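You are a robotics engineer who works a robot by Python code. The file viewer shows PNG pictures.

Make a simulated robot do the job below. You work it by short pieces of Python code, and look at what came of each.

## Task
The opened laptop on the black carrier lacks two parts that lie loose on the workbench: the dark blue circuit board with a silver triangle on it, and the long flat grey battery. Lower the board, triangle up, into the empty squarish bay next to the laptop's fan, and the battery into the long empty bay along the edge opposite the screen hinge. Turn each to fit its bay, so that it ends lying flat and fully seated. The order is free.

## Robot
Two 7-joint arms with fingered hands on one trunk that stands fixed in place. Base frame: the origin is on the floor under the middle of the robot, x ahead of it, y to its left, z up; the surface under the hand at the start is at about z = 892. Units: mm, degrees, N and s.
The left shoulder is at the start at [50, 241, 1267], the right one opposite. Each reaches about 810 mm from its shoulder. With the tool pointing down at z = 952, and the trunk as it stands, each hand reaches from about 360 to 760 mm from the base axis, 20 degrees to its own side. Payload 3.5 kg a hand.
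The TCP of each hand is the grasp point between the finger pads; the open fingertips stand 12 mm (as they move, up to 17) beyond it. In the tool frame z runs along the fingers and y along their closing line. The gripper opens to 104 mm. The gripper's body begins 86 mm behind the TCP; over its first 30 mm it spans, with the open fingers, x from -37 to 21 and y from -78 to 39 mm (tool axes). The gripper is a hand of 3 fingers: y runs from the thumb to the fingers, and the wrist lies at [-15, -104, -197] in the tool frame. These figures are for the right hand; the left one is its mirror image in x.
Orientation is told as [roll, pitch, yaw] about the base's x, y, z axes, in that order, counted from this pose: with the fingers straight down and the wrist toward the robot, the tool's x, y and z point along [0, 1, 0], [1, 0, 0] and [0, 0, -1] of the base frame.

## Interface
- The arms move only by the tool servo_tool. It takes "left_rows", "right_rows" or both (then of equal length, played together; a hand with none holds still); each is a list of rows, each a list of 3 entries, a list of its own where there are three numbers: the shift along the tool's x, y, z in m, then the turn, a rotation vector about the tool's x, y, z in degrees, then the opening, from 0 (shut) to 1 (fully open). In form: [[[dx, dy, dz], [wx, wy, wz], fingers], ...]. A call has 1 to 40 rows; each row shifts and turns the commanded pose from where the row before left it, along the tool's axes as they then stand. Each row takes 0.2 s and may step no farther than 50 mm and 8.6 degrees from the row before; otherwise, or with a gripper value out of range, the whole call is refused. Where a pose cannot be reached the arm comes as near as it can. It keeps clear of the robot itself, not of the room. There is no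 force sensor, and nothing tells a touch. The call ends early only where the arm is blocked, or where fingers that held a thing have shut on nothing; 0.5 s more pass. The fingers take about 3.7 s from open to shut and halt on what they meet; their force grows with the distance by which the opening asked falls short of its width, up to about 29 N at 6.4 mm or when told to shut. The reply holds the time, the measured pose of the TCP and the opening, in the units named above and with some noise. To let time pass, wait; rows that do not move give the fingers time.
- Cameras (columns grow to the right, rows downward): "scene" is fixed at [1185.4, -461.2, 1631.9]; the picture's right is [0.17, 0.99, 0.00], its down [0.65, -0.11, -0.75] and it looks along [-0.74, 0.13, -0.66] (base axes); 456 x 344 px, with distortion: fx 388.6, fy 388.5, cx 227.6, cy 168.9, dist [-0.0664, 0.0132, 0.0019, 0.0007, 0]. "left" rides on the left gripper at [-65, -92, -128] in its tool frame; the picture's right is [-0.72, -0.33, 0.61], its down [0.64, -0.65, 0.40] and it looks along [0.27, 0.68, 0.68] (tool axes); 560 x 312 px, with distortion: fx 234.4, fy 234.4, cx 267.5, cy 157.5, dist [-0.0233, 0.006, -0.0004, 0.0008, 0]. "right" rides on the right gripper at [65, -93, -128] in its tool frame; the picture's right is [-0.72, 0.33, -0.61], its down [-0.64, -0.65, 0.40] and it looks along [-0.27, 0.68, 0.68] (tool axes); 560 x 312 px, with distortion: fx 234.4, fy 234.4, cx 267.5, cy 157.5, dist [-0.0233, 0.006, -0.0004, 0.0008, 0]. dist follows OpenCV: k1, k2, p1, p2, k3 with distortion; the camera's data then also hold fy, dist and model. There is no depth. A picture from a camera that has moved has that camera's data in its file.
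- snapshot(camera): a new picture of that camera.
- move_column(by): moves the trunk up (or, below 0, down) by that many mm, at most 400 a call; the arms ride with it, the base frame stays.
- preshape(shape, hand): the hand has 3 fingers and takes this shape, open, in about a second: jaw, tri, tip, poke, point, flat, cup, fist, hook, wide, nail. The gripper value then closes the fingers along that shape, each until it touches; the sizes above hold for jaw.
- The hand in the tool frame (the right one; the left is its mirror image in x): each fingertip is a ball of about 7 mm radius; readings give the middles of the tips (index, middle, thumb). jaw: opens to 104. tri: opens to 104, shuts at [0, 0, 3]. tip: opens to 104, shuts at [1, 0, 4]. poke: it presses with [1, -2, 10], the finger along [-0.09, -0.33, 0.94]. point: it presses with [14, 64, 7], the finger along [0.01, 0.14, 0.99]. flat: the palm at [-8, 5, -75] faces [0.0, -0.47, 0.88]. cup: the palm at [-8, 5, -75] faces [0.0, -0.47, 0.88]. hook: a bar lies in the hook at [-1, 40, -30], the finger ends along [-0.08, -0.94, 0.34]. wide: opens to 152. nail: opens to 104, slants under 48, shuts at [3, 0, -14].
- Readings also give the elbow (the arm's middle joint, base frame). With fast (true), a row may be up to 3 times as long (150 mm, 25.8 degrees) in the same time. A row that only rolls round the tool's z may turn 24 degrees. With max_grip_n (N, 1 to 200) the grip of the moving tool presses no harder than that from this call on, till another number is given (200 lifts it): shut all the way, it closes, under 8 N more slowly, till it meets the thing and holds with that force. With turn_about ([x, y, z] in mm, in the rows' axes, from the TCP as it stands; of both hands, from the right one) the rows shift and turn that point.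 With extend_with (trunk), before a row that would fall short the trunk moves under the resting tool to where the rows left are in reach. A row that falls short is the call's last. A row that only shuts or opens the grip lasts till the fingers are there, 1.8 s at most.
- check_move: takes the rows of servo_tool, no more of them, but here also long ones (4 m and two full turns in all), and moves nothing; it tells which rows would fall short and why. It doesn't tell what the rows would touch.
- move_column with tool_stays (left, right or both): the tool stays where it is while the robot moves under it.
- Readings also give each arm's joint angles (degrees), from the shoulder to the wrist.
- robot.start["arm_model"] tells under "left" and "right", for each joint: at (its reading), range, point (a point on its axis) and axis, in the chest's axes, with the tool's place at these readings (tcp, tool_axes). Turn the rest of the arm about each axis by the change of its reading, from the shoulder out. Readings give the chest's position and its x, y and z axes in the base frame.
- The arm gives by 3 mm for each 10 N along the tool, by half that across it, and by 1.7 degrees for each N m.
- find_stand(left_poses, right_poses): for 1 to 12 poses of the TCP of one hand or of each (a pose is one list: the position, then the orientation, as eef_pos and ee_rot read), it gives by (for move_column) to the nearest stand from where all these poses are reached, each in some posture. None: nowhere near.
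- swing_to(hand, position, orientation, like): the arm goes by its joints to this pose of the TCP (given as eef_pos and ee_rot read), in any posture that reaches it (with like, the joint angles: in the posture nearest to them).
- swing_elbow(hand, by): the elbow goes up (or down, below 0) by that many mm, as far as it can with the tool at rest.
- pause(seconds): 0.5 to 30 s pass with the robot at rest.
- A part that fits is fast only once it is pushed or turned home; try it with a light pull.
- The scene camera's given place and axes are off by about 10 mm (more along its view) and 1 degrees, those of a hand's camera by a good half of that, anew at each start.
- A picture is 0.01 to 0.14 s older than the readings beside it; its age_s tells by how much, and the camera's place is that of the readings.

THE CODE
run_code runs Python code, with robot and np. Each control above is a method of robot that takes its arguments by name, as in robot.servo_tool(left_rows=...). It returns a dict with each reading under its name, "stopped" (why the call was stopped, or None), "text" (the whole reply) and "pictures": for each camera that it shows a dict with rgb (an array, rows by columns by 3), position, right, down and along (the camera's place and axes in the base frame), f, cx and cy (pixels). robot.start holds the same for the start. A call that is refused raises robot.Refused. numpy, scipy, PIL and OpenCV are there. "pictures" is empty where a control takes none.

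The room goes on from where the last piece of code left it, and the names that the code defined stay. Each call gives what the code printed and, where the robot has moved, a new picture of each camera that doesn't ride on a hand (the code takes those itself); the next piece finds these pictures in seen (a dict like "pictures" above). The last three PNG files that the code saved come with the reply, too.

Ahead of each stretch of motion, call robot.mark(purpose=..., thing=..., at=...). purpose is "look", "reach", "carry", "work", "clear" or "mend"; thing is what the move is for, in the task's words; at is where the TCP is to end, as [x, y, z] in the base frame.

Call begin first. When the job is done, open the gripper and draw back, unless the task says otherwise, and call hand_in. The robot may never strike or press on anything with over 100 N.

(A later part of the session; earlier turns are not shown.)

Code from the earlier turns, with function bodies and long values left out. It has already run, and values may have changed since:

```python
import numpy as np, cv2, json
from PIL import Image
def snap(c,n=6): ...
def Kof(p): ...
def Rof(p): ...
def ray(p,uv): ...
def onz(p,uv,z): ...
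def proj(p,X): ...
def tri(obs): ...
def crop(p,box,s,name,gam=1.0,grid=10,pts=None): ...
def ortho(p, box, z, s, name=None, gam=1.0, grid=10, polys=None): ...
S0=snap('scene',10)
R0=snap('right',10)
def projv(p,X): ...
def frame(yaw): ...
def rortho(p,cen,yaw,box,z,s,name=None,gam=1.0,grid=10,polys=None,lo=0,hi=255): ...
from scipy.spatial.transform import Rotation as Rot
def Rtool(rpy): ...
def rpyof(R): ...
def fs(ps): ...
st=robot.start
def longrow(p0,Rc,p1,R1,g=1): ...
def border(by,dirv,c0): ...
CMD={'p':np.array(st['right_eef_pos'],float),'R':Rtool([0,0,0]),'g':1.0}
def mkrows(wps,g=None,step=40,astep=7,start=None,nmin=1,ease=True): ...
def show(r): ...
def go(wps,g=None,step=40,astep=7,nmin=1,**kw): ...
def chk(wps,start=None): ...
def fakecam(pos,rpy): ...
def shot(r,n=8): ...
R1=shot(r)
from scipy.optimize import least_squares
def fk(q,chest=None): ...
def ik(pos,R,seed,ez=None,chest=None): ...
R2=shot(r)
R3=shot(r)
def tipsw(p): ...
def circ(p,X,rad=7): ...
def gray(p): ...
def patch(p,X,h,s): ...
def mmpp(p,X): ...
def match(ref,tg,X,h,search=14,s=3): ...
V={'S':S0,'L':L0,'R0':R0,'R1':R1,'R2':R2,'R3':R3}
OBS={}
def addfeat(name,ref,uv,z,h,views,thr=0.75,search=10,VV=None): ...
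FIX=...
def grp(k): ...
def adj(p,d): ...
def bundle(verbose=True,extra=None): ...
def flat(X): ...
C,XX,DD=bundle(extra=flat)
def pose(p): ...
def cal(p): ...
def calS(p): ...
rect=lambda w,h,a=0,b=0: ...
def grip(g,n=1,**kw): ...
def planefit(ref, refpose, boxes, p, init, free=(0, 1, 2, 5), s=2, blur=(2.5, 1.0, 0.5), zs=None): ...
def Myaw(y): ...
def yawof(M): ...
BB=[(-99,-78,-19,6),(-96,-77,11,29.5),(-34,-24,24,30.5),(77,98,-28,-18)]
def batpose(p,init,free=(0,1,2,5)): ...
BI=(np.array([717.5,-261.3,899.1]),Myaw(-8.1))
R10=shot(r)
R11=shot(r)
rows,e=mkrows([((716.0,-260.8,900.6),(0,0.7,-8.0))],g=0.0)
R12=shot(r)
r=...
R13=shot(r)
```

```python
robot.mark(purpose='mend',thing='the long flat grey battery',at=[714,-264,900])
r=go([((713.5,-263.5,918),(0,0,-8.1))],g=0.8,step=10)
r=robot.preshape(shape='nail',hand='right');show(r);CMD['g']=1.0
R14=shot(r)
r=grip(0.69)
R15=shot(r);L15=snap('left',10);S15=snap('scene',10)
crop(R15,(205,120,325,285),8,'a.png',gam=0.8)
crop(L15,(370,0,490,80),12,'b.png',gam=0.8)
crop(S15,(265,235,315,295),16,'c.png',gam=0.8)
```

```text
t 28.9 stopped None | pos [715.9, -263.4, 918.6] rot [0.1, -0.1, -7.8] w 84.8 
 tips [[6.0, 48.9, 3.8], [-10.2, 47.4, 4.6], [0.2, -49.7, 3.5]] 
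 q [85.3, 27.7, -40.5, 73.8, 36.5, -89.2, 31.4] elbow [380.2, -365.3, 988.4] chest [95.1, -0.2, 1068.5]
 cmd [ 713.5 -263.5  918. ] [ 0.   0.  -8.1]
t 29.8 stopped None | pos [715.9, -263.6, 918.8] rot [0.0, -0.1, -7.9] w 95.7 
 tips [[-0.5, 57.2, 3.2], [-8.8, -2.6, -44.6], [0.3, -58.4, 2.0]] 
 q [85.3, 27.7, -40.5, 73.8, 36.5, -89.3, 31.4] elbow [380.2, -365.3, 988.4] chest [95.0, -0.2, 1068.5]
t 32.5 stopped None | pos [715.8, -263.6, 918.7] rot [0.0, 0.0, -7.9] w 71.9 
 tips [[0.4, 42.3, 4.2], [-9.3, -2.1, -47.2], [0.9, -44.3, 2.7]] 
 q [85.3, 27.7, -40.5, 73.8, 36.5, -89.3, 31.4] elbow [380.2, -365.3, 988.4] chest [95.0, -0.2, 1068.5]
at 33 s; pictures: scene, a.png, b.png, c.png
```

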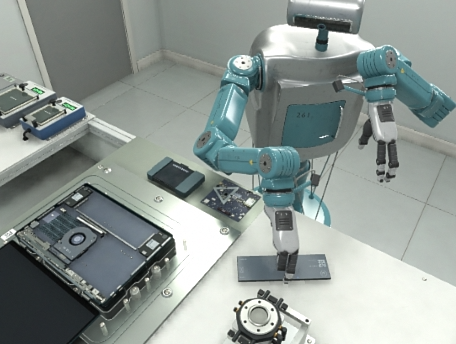

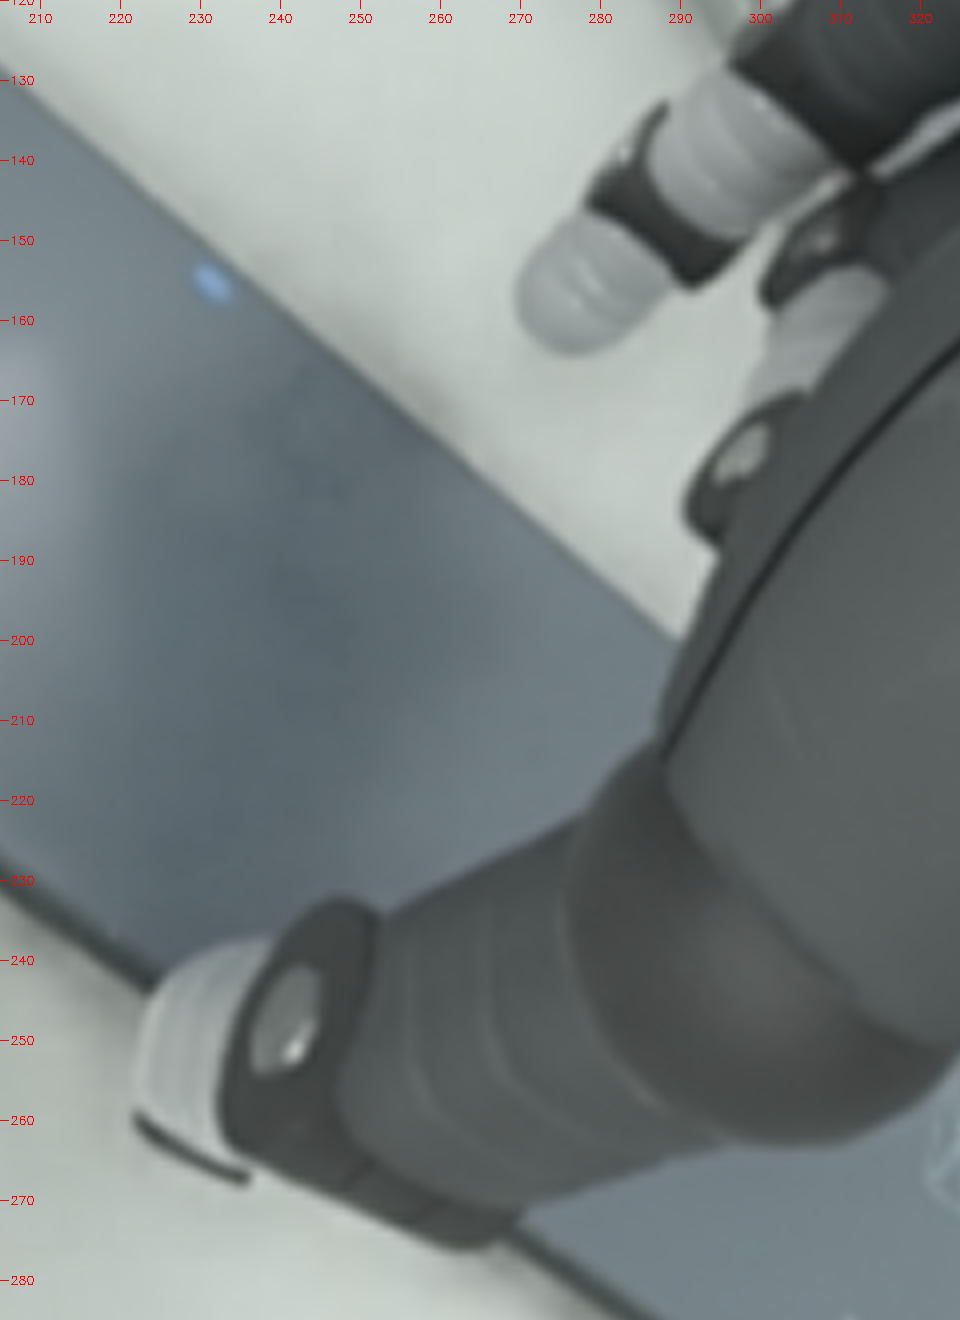

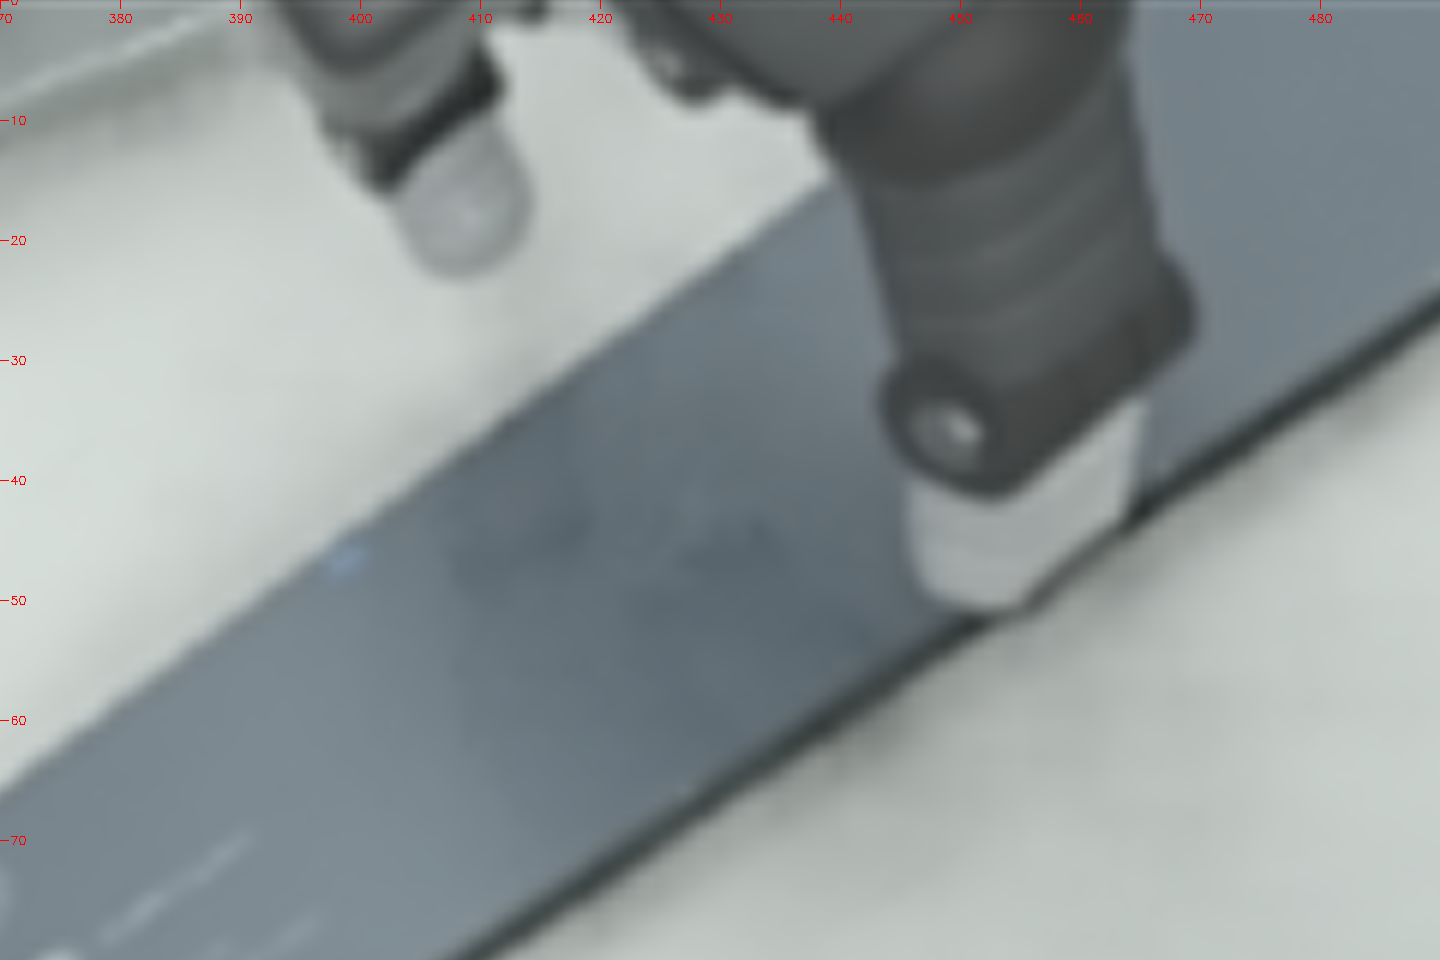

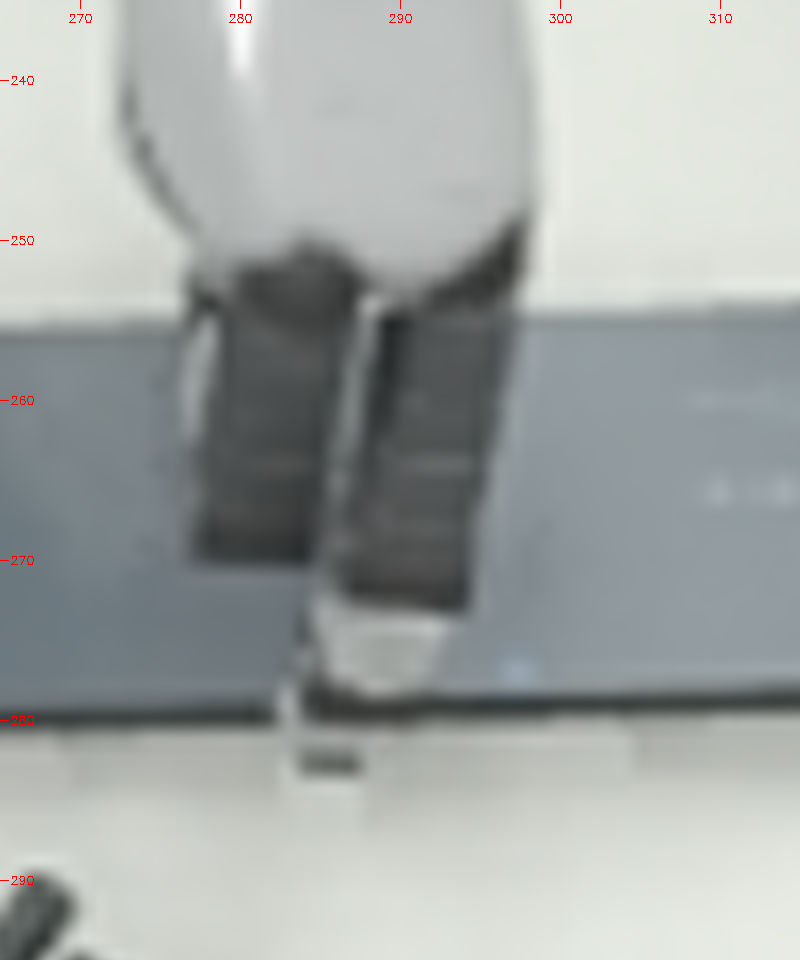

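```python
robot.mark(purpose='look',thing='the long flat grey battery',at=[716,-264,918])
r=grip(0.59)
R16=shot(r);L16=snap('left',10)
crop(R16,(205,120,325,285),8,'a.png',gam=0.8)
crop(L16,(370,0,490,80),12,'b.png',gam=0.8)
EC=(585,-153)
os_=[rortho(c,EC,-44.4,(-130,130,-30,30),893.8,5,lo=100,hi=240) for c in (cal(R3),cal(R2),calS(S0),C['L'])]
Image.fromarray(np.vstack(os_)).save('c.png')
```

```text
t 33.4 stopped None | pos [715.9, -263.6, 918.7] rot [0.0, 0.0, -7.9] w 63.6 
 tips [[0.4, 33.9, -0.4], [-8.9, -4.2, -49.4], [1.2, -34.4, -3.5]] 
 q [85.3, 27.7, -40.5, 73.8, 36.5, -89.3, 31.4] elbow [380.2, -365.3, 988.4] chest [95.0, -0.2, 1068.5]
at 33 s; pictures: scene, a.png, b.png, c.png
```

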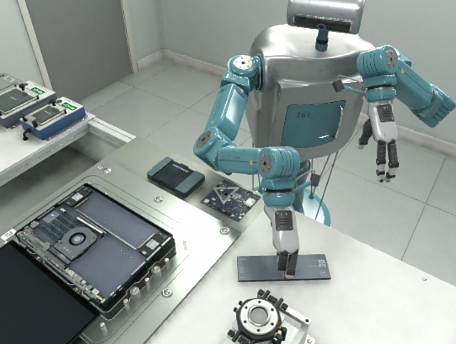

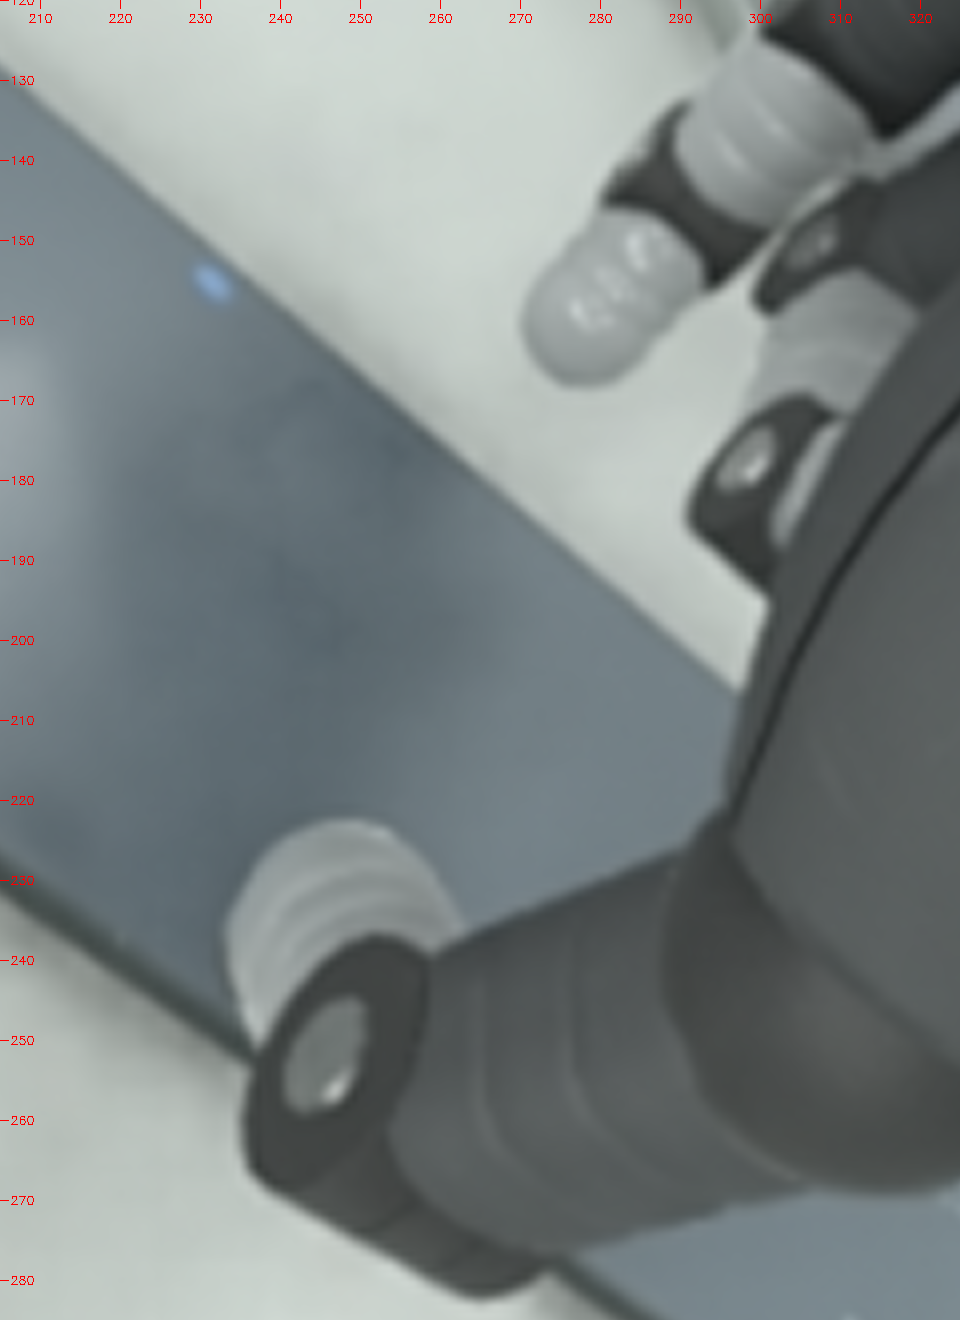

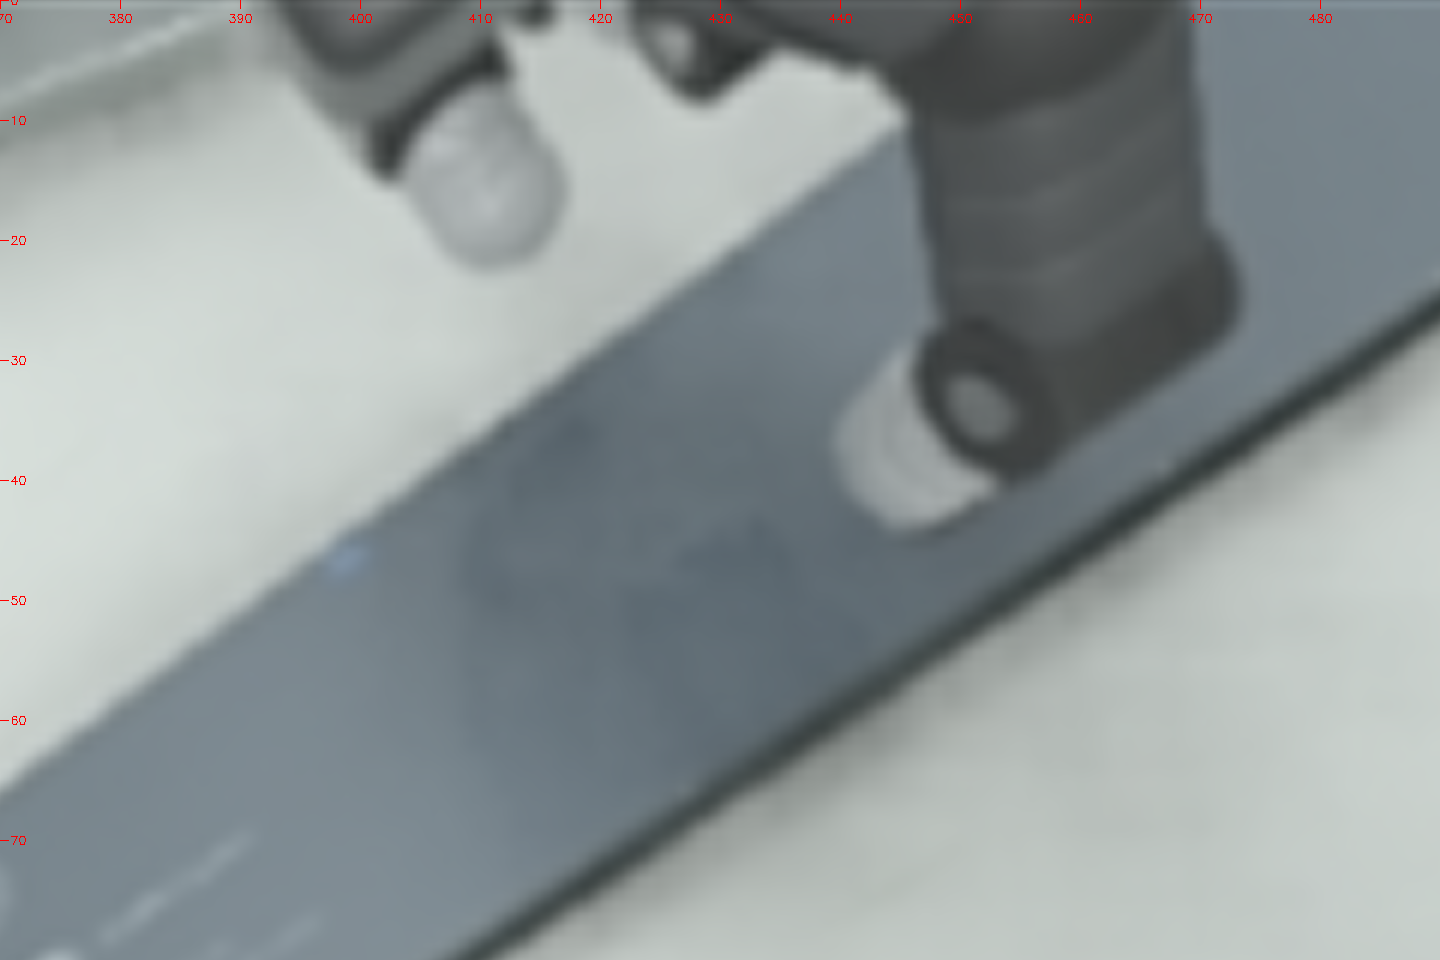

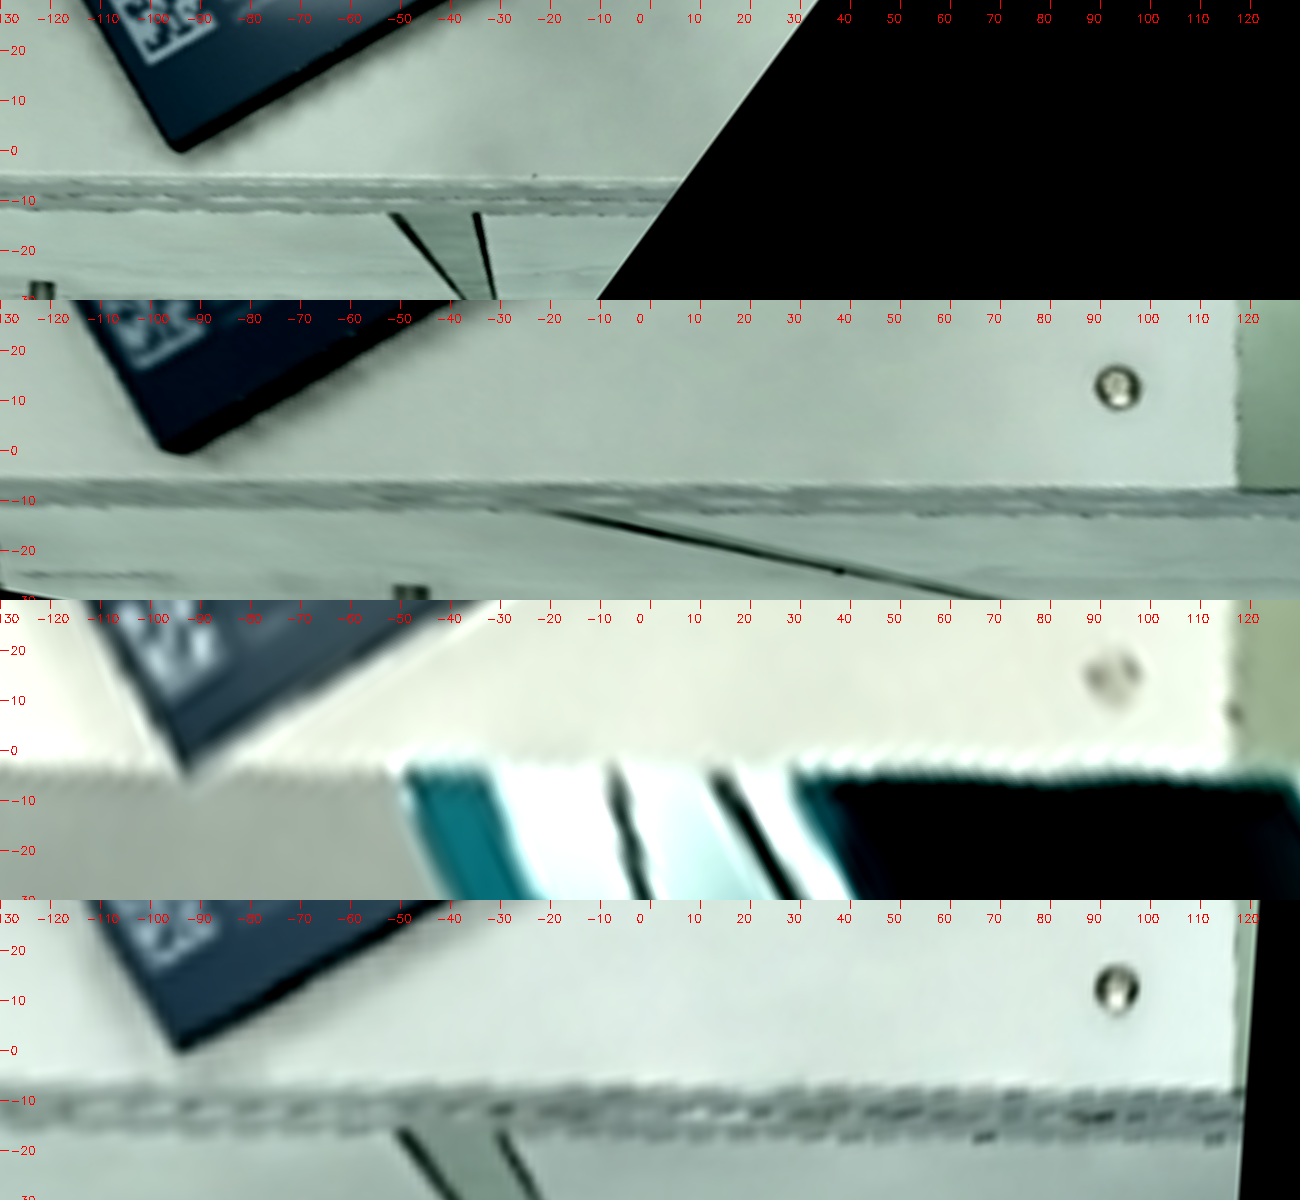

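```python
import inspect
def bundle(verbose=True,extra=None):
    names=list(OBS);ks=list(V);G={'S':0,'L':1,'R':2}
    X0=np.array([tri([(V[k],uv) for k,uv in OBS[n].items()])[0] for n in names])
    idx={k:[i for i,n in enumerate(names) if k in OBS[n]] for k in ks};uvs={k:np.array([OBS[names[i]][k] for i in idx[k]]) for k in ks}
    nc=18+6*len(ks)
    mu=np.concatenate([np.r_[0.5*Rof(V[k])@(V[k]['tcp']-pose(V[k])[0]),0,0,0] if 'tcp' in V[k] else np.zeros(6) for k in ks])
    def cams(x): return {k:adj(V[k],x[G[grp(k)]*6:G[grp(k)]*6+6]+x[18+6*j:24+6*j]) for j,k in enumerate(ks)}
    def f(x):
        C=cams(x);X=x[nc:].reshape(-1,3);e=[]
        for k in ks:
            if len(idx[k]): e.append(((np.array(projv(C[k],X[idx[k]])).T-uvs[k])/0.25).ravel())
        for p,g,W,uv,s in FIX: e.append((np.array(projv(adj(p,x[G[g]*6:G[g]*6+6]),W[None])).T[0]-uv)/s)
        e.append(x[:6]/[8,8,12,.8,.8,.8]);e.append(x[6:18]/([4,4,5,.5,.5,.5]*2));e.append((x[18:nc]-mu)/([.55,.55,.55,.05,.05,.05]*len(ks)))
        if extra: e.append(extra(dict(zip(names,X))))
        return np.concatenate(e)
    s=least_squares(f,np.r_[np.zeros(nc),X0.ravel()],loss='soft_l1',f_scale=2)
    x=s.x;C=cams(x);X=dict(zip(names,x[nc:].reshape(-1,3)));sd=np.sqrt(np.diag(np.linalg.inv(s.jac.T@s.jac)))
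    for g,i in G.items(): print(g,np.round(x[i*6:i*6+6],2).tolist(),np.round(sd[i*6:i*6+6],2).tolist())
    for j,k in enumerate(ks): print(k,np.round(x[18+6*j:24+6*j],2).tolist())
    for i,n in enumerate(names):
        if verbose is True or n.startswith(verbose): print(n,X[n],sd[nc+3*i:nc+3*i+3],{k:round(float(np.linalg.norm(proj(C[k],X[n])[0]-uv)),1) for k,uv in OBS[n].items()})
    return C,X,x[:18]
R0['tcp']=np.array(st['right_eef_pos'])
FIX=[(R3,'R',tipsw(R3)[0],(274.3,147.5),0.7),(R3,'R',tipsw(R3)[1],(288.3,160.4),0.7),(R3,'R',tipsw(R3)[2],(232.5,260.8),1.5),
     (R15,'R',tipsw(R15)[0],(277.0,156.6),0.7),(R16,'R',tipsw(R16)[0],(278.2,160.2),0.7),(R16,'R',tipsw(R16)[2],(247.3,236.5),1.3),(R11,'R',tipsw(R11)[0],(272.1,151.9),0.7),(R11,'R',tipsw(R11)[1],(286.7,164),0.7),
     (S0,'S',tipsw(R1)[0],(219.5,167.3),0.7),(S0,'S',tipsw(R1)[1],(212.3,167.3),0.7),(S0,'S',tipsw(R3)[0],(315.6,245.5),0.8)]
def flat2(X):
    return np.r_[flat(X),(X['qr'][2]-897.3)/0.5]
C,XX,DD=bundle(verbose=('b',),extra=flat2)
for p,g,W,uv,s in FIX: print((proj(cal(p) if g=='R' else calS(p),W)[0]-uv).round(1),end='')
bat=np.array([XX[f'bat{i}'] for i in range(4)]);BC0=bat.mean(0);d=bat[1]+bat[2]-bat[0]-bat[3];BY0=-np.degrees(np.arctan2(d[0],d[1]));MB0=Myaw(BY0);print(BC0,BY0,np.linalg.norm(bat-np.roll(bat,1,0),axis=1))
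BREF=C['R3']
def batpose(p,init,free=(0,1,2,5),boxes=None):
    t,M,sc=planefit(BREF,(BC0,MB0),boxes or BB,cal(p),init,free);tt,R=pose(p)
    print('battery',t,'yaw',round(yawof(M),2),'tilt a,b',np.degrees(M[2,:2]).round(2).tolist(),'in tool',(R.T@(t-tt)).round(2).tolist(),sc);return t,M
BI=(np.array([715,-262.3,897.5]),Myaw(-8.1))
for p in (R12,R16): batpose(p,BI)
rortho(BREF,BC0,BY0,(-115,115,-45,45),BC0[2],6,'c.png',polys=[rect(202,64)]);
```

```text
S [1.1, 10.56, -3.75, -0.18, 0.46, -0.12] [3.89, 4.43, 2.04, 0.28, 0.24, 0.13]
L [1.99, 0.64, -2.19, 0.17, -0.41, -0.04] [2.69, 2.94, 2.54, 0.29, 0.35, 0.24]
R [1.13, 5.92, 2.48, 0.24, -0.14, -0.43] [0.5, 0.56, 0.96, 0.14, 0.12, 0.13]
S [0.19, 0.25, -0.05, 0.03, -0.02, 0.0]
L [0.04, 0.01, -0.03, 0.0, -0.0, -0.0]
R0 [-0.2, 0.81, -0.59, -0.01, -0.0, 0.01]
R1 [-0.59, 0.49, -0.45, -0.0, 0.02, 0.02]
R2 [-0.16, -0.04, 0.06, -0.0, -0.0, -0.01]
R3 [-0.01, 0.74, -0.3, 0.02, -0.01, -0.02]
bat0 [ 601.7 -281.4  897.8] [0.7 0.6 0.5] {'S': 0.2, 'R0': 0.5, 'L': 0.3, 'R2': 0.4, 'R3': 0.4}
brd0 [ 399.1 -343.6  893.1] [0.8 0.8 0.7] {'S': 0.3, 'R0': 0.2, 'R1': 0.2}
bat1 [650.  -85.6 897.8] [0.9 0.8 0.5] {'S': 0.1, 'R0': 0.4, 'L': 0.7, 'R2': 0.1, 'R3': 0.4}
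brd1 [ 485.6 -257.4  893. ] [0.8 0.7 0.7] {'S': 0.2, 'R0': 0.2, 'R1': 0.2}
bat2 [ 712.2 -101.   897.9] [0.9 0.8 0.5] {'S': 0.4, 'R0': 0.1, 'L': 0.2, 'R2': 0.1, 'R3': 0.1}
brd2 [ 563.3 -334.7  893.1] [0.8 0.6 0.7] {'S': 0.1, 'R0': 0.3, 'R1': 0.3}
bat3 [ 662.5 -296.5  897.9] [0.8 0.7 0.5] {'S': 0.6, 'R0': 0.5, 'L': 0.2, 'R2': 0.1}
brd3 [ 476.4 -420.9  893.1] [0.9 0.7 0.7] {'S': 0.1, 'R0': 0.2, 'R1': 0.1}
[0.7 0.4][ 0.3 -0.3][-0.8  1.5][-0.5  0.2][-1.1  1.2][-1.1 -1.3][ 0.9 -1.3][ 0.6 -0.6][-0.2 -0.2][ 0.  -0.2][-0.6 -0.4][ 656.6 -191.1  897.9] -14.054295132782464 [ 62.7 201.6  64.1 201.7]
battery [ 715.5 -261.   899.2] yaw -10.22 tilt a,b [0.0, 0.0] in tool [-0.79, -4.3, 5.98] [0.85, 0.97, 0.42, 0.61]
battery [ 713.  -261.9  897.9] yaw -7.95 tilt a,b [0.0, 0.0] in tool [1.09, -2.71, 20.56] [1.0, 0.98, 0.98, 0.99]
at 33 s; pictures: c.png
```

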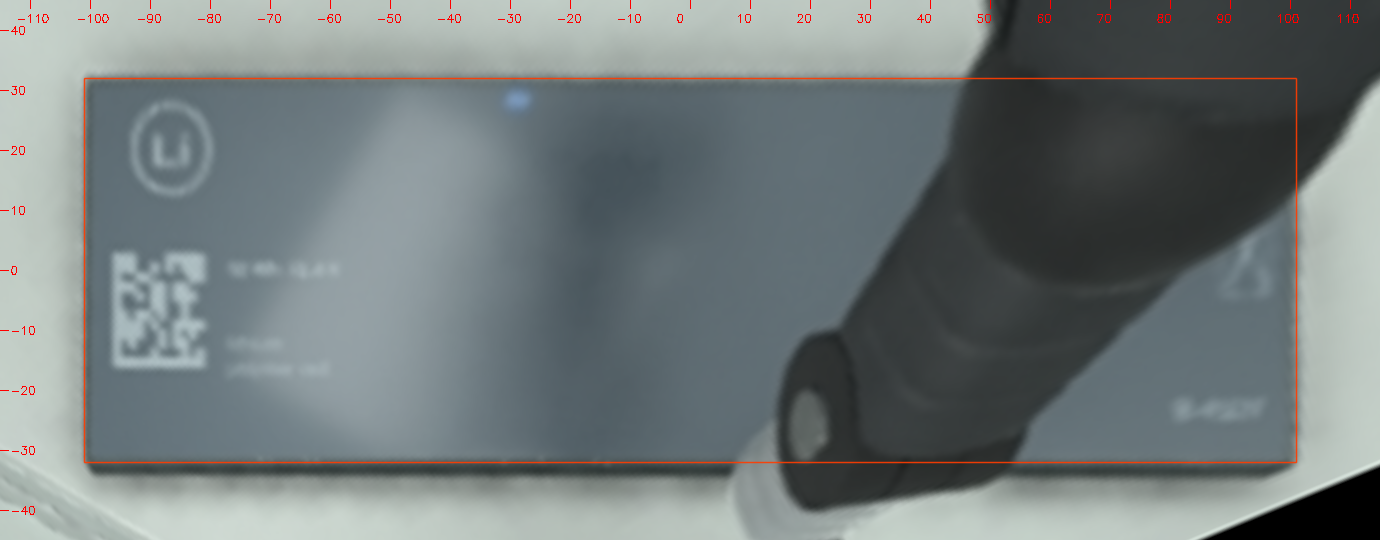

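```python
robot.mark(purpose='mend',thing='the long flat grey battery',at=[713,-263,901])
r=go([((711.7,-263.2,914),(0,0.5,-8.0))],g=0.69,nmin=3)
r=go([((711.7,-263.2,902.5),(0,1.0,-8.0))],step=4)
R17=shot(r,4);BI=batpose(R17,(np.array([713,-262,897.9]),Myaw(-8)))
tt,RR=pose(R17);off=RR.T@(BI[0]-tt)
if abs(off[1])<3 and off[2]<7:
    rows,e=mkrows([((711.7,-263.2,898.5),(0,2.0,-8.0))],g=0.0,nmin=1)
    r=robot.servo_tool(right_rows=rows+[[[0,0,0],[0,0,0],0.0]]*6,max_grip_n=20);CMD.update(e);show(r)
    R18=shot(r);batpose(R18,BI,free=range(6));L18=snap('left')
    crop(R18,(205,120,325,285),8,'a.png',gam=0.8)
    crop(L18,(360,0,480,80),12,'b.png',gam=0.8)
```

```text
t 34.5 stopped None | pos [714.1, -262.7, 914.5] rot [0.1, 0.6, -7.9] w 72.2 
 tips [[-0.1, 43.3, 3.4], [-9.1, -3.6, -46.6], [-1.1, -44.2, 2.9]] 
 q [84.9, 27.8, -40.5, 73.8, 36.7, -89.4, 31.4] elbow [379.9, -364.5, 988.2] chest [95.0, -0.2, 1068.5]
 cmd [ 711.7 -263.2  914. ] [ 0.   0.5 -8. ]
t 35.6 stopped None | pos [712.0, -264.1, 904.2] rot [0.0, 0.9, -7.8] w 72.1 
 tips [[-0.1, 43.3, 3.4], [-9.1, -3.6, -46.6], [-1.1, -44.2, 2.9]] 
 q [83.8, 27.8, -40.6, 73.8, 36.4, -88.6, 31.5] elbow [378.8, -364.4, 982.2] chest [94.8, -0.1, 1068.5]
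 cmd [ 711.7 -263.2  902.5] [ 0.  1. -8.]
battery [ 712.3 -262.9  897.8] yaw -7.93 tilt a,b [0.0, 0.0] in tool [1.2, -0.61, 6.16] [0.99, 0.98, 0.99, 0.99]
t 37.5 stopped None | pos [713.5, -263.7, 899.5] rot [0.0, 1.9, -7.7] w 24.3 
 tips [[2.9, 17.1, -14.5], [-9.1, -3.6, -46.6], [1.0, -22.0, -15.0]] 
 q [83.8, 27.4, -40.6, 72.7, 36.7, -88.7, 31.2] elbow [379.4, -362.7, 984.7] chest [95.0, -0.2, 1068.5]
battery [ 713.1 -262.7  898.5] yaw -8.06 tilt a,b [0.04, -0.13] in tool [1.19, -0.57, 1.15] [0.99, 0.98, 0.98, 0.98]
at 38 s; pictures: scene, a.png, b.png
```

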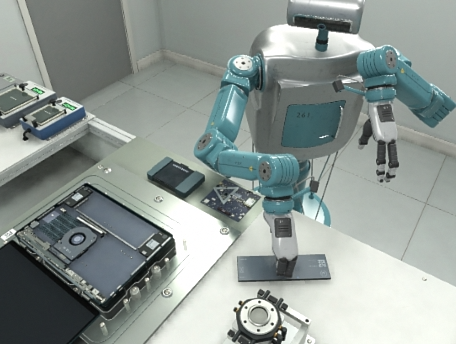

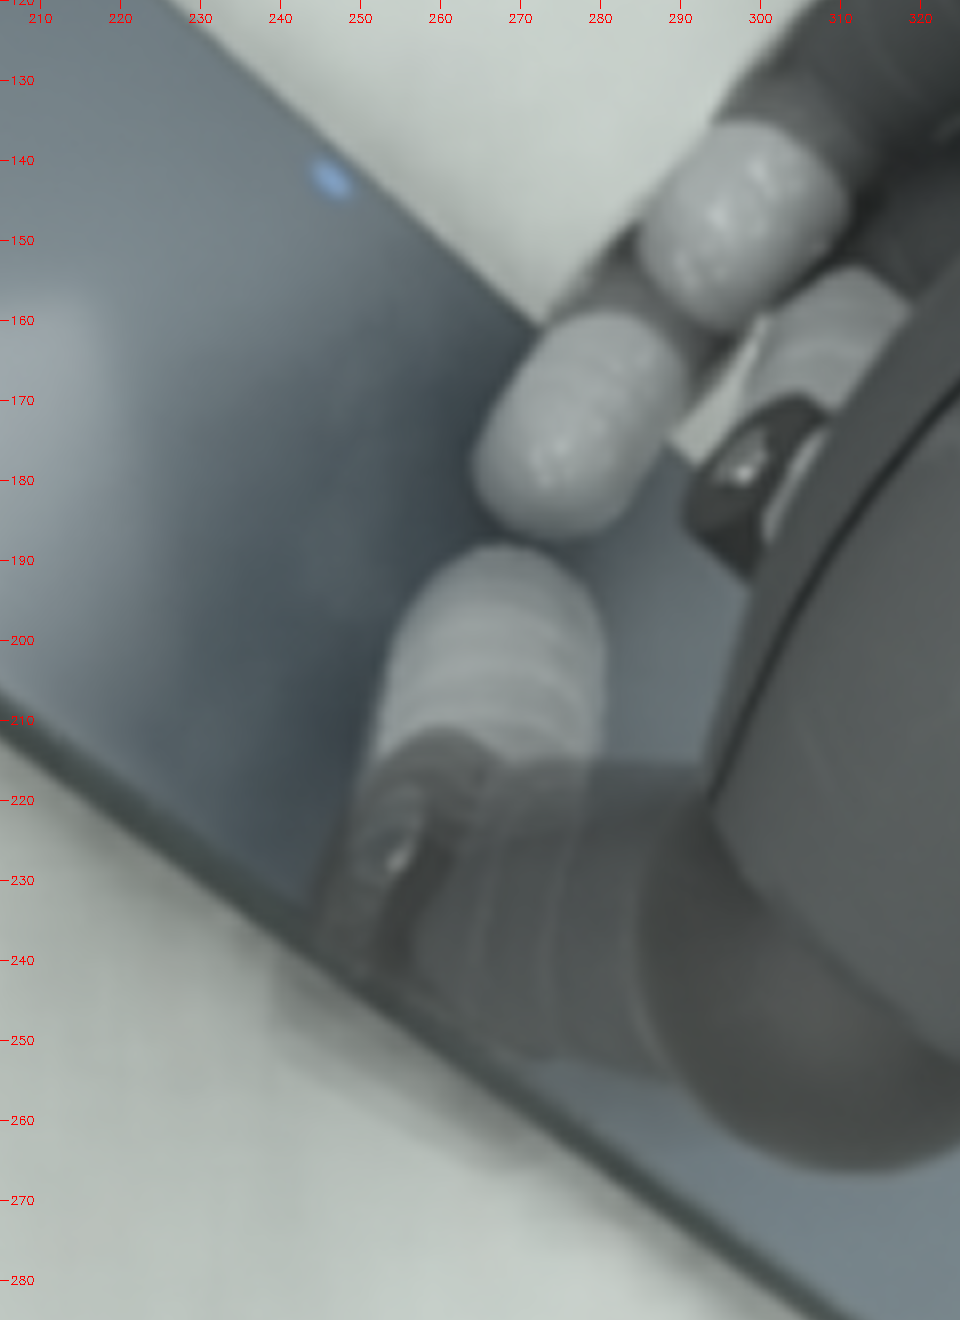

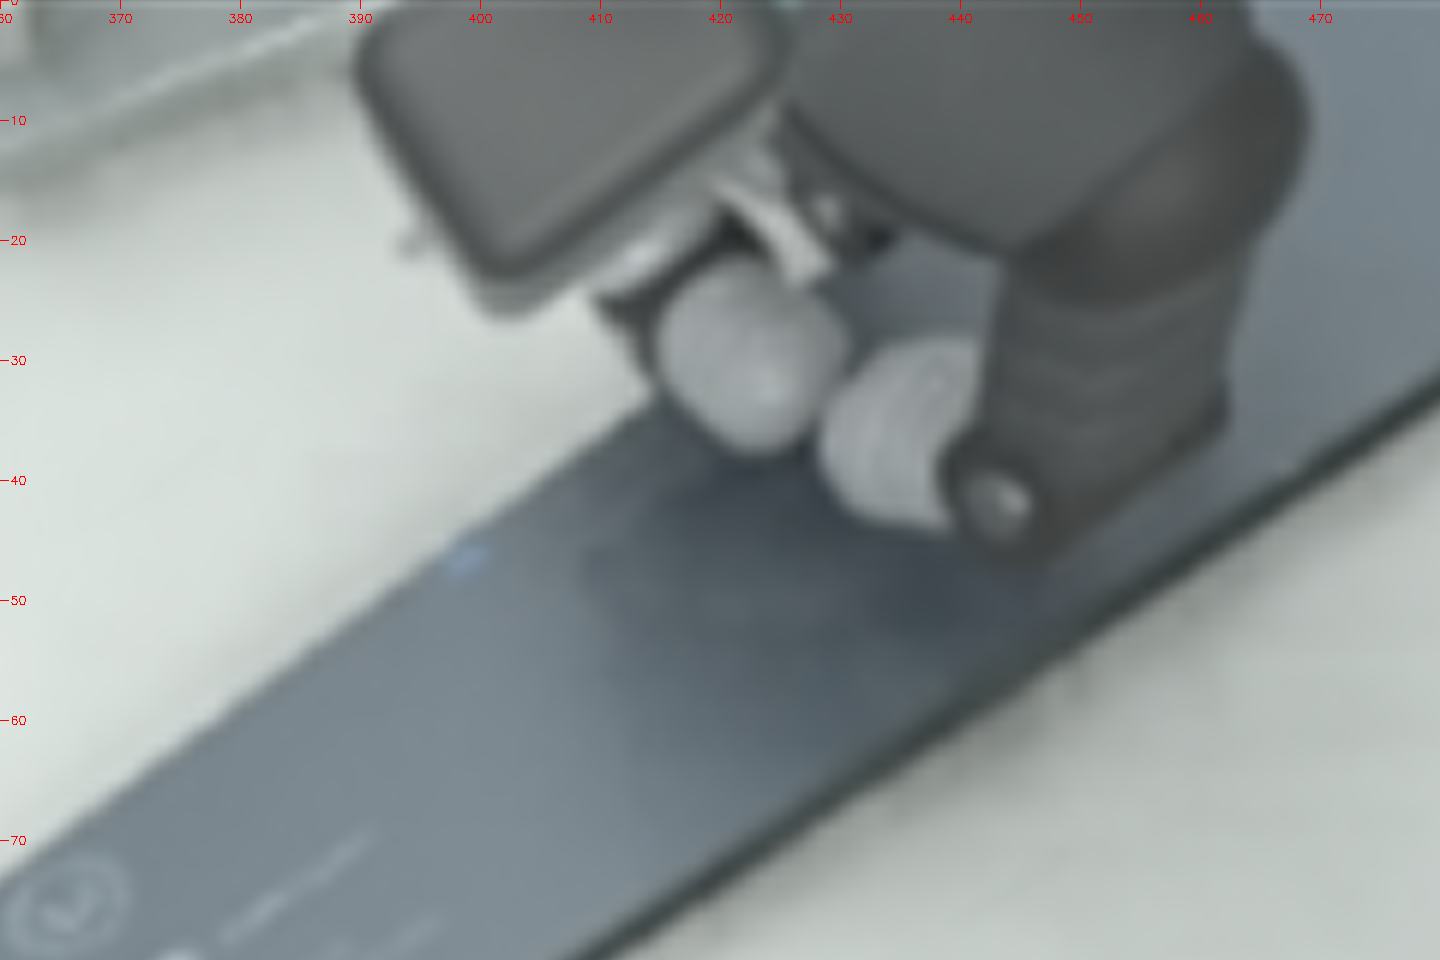

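```python
R19=shot(r);L19=snap('left',10);S19=snap('scene',10)
crop(R19,(225,130,335,260),9,'a.png',gam=0.8)
crop(L19,(380,0,480,70),13,'b.png',gam=0.8)
def emul(q,wps,start,chest=None,verbose=True):
    rows,_=mkrows(wps,start=start,step=10,astep=3);p=start['p'].copy();R=start['R'].copy();q=np.array(q,float);out=[]
    for d,w,g in rows:
        p=p+R@np.array(d)*1000;R=R@Rot.from_rotvec(w,degrees=True).as_matrix()
        for it in range(2):
            def e(q):
                a,A,_=fk(q,chest);return np.r_[p-a,Rot.from_matrix(R@A.T).as_rotvec()*300]
            e0=e(q);J=np.array([(e0-e(q+0.01*v))/0.01 for v in np.eye(7)]).T
            q=q+J.T@np.linalg.solve(J@J.T+0.01*np.eye(6),e0)
        out.append((p,q.copy(),fk(q,chest)[2][3]))
    if verbose:
        for o in out[::max(1,len(out)//5)]+[out[-1]]: print(*o)
    return q
CH0=(np.array([29.6,1.2,1267.8]),st['chest axes'])
print(emul([49.3,51.1,-36.4,112.4,39.4,-90.1,49.8],[((653,-185,950),(0,0,-13.7))],{'p':np.array([520,-310,1040.]),'R':Rtool((0,0,-12)),'g':1},CH0,False),'vs [61.1,17.3,-49.1,66.5,21.2,-74.7,48.3]')
w=[((596,-160,903),(0,0,50)),((572,-138,900),(0,0,50)),((572,-138,950),(0,0,45)),((580,-400,1010),(0,0,0)),((570,-608,1000),(0,0,-44.5)),((570,-608,968),(0,0,-44.5))]
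emul(r['right_joint angles'],w,CMD)
chk(w)
os_=[rortho(c,EC,-44.9,(-130,130,-30,30),892.4,5,lo=100,hi=240) for c in (C['R3'],C['R2'],C['S'],C['L'])]
Image.fromarray(np.vstack(os_)).save('c.png')
```

```text
[ 61.4  17.9 -50.1  66.6  22.  -74.4  49. ] vs [61.1,17.3,-49.1,66.5,21.2,-74.7,48.3]
[ 709.3 -261.1  898.8] [ 83.3  27.8 -40.5  73.8  37.4 -88.7  30.4] [ 377.6 -364.8  980.7]
[ 615.6 -177.8  903. ] [ 75.5  33.4 -36.4  94.5  63.6 -87.8  -0.3] [ 351.9 -392.6  953.6]
[ 572.6 -152.5  968.5] [ 81.7  32.3 -35.6 105.2  64.5 -98.1  15.1] [ 365.  -387.8  979.1]
[ 578.9 -327.4 1006.5] [  81.5   50.   -26.1  102.2   63.5 -102.6   20. ] [ 310.7 -463.5 1004.9]
[ 575.6 -519.6 1008.4] [ 80.2  62.8 -22.8  86.1  53.5 -98.8  21.7] [ 259.1 -503.8 1024.7]
[ 570. -608.  968.] [ 76.8  64.9 -24.6  76.6  42.1 -94.1  33.8] [ 248.5 -508.6 1020.1]
26 every row is in reach
right fingertips at the last pose, as now bent (base frame): [[578.0, -610.0, 982.0], [561.0, -612.0, 1016.0], [563.0, -598.0, 984.0]]
at 38 s; pictures: scene, a.png, b.png, c.png
```

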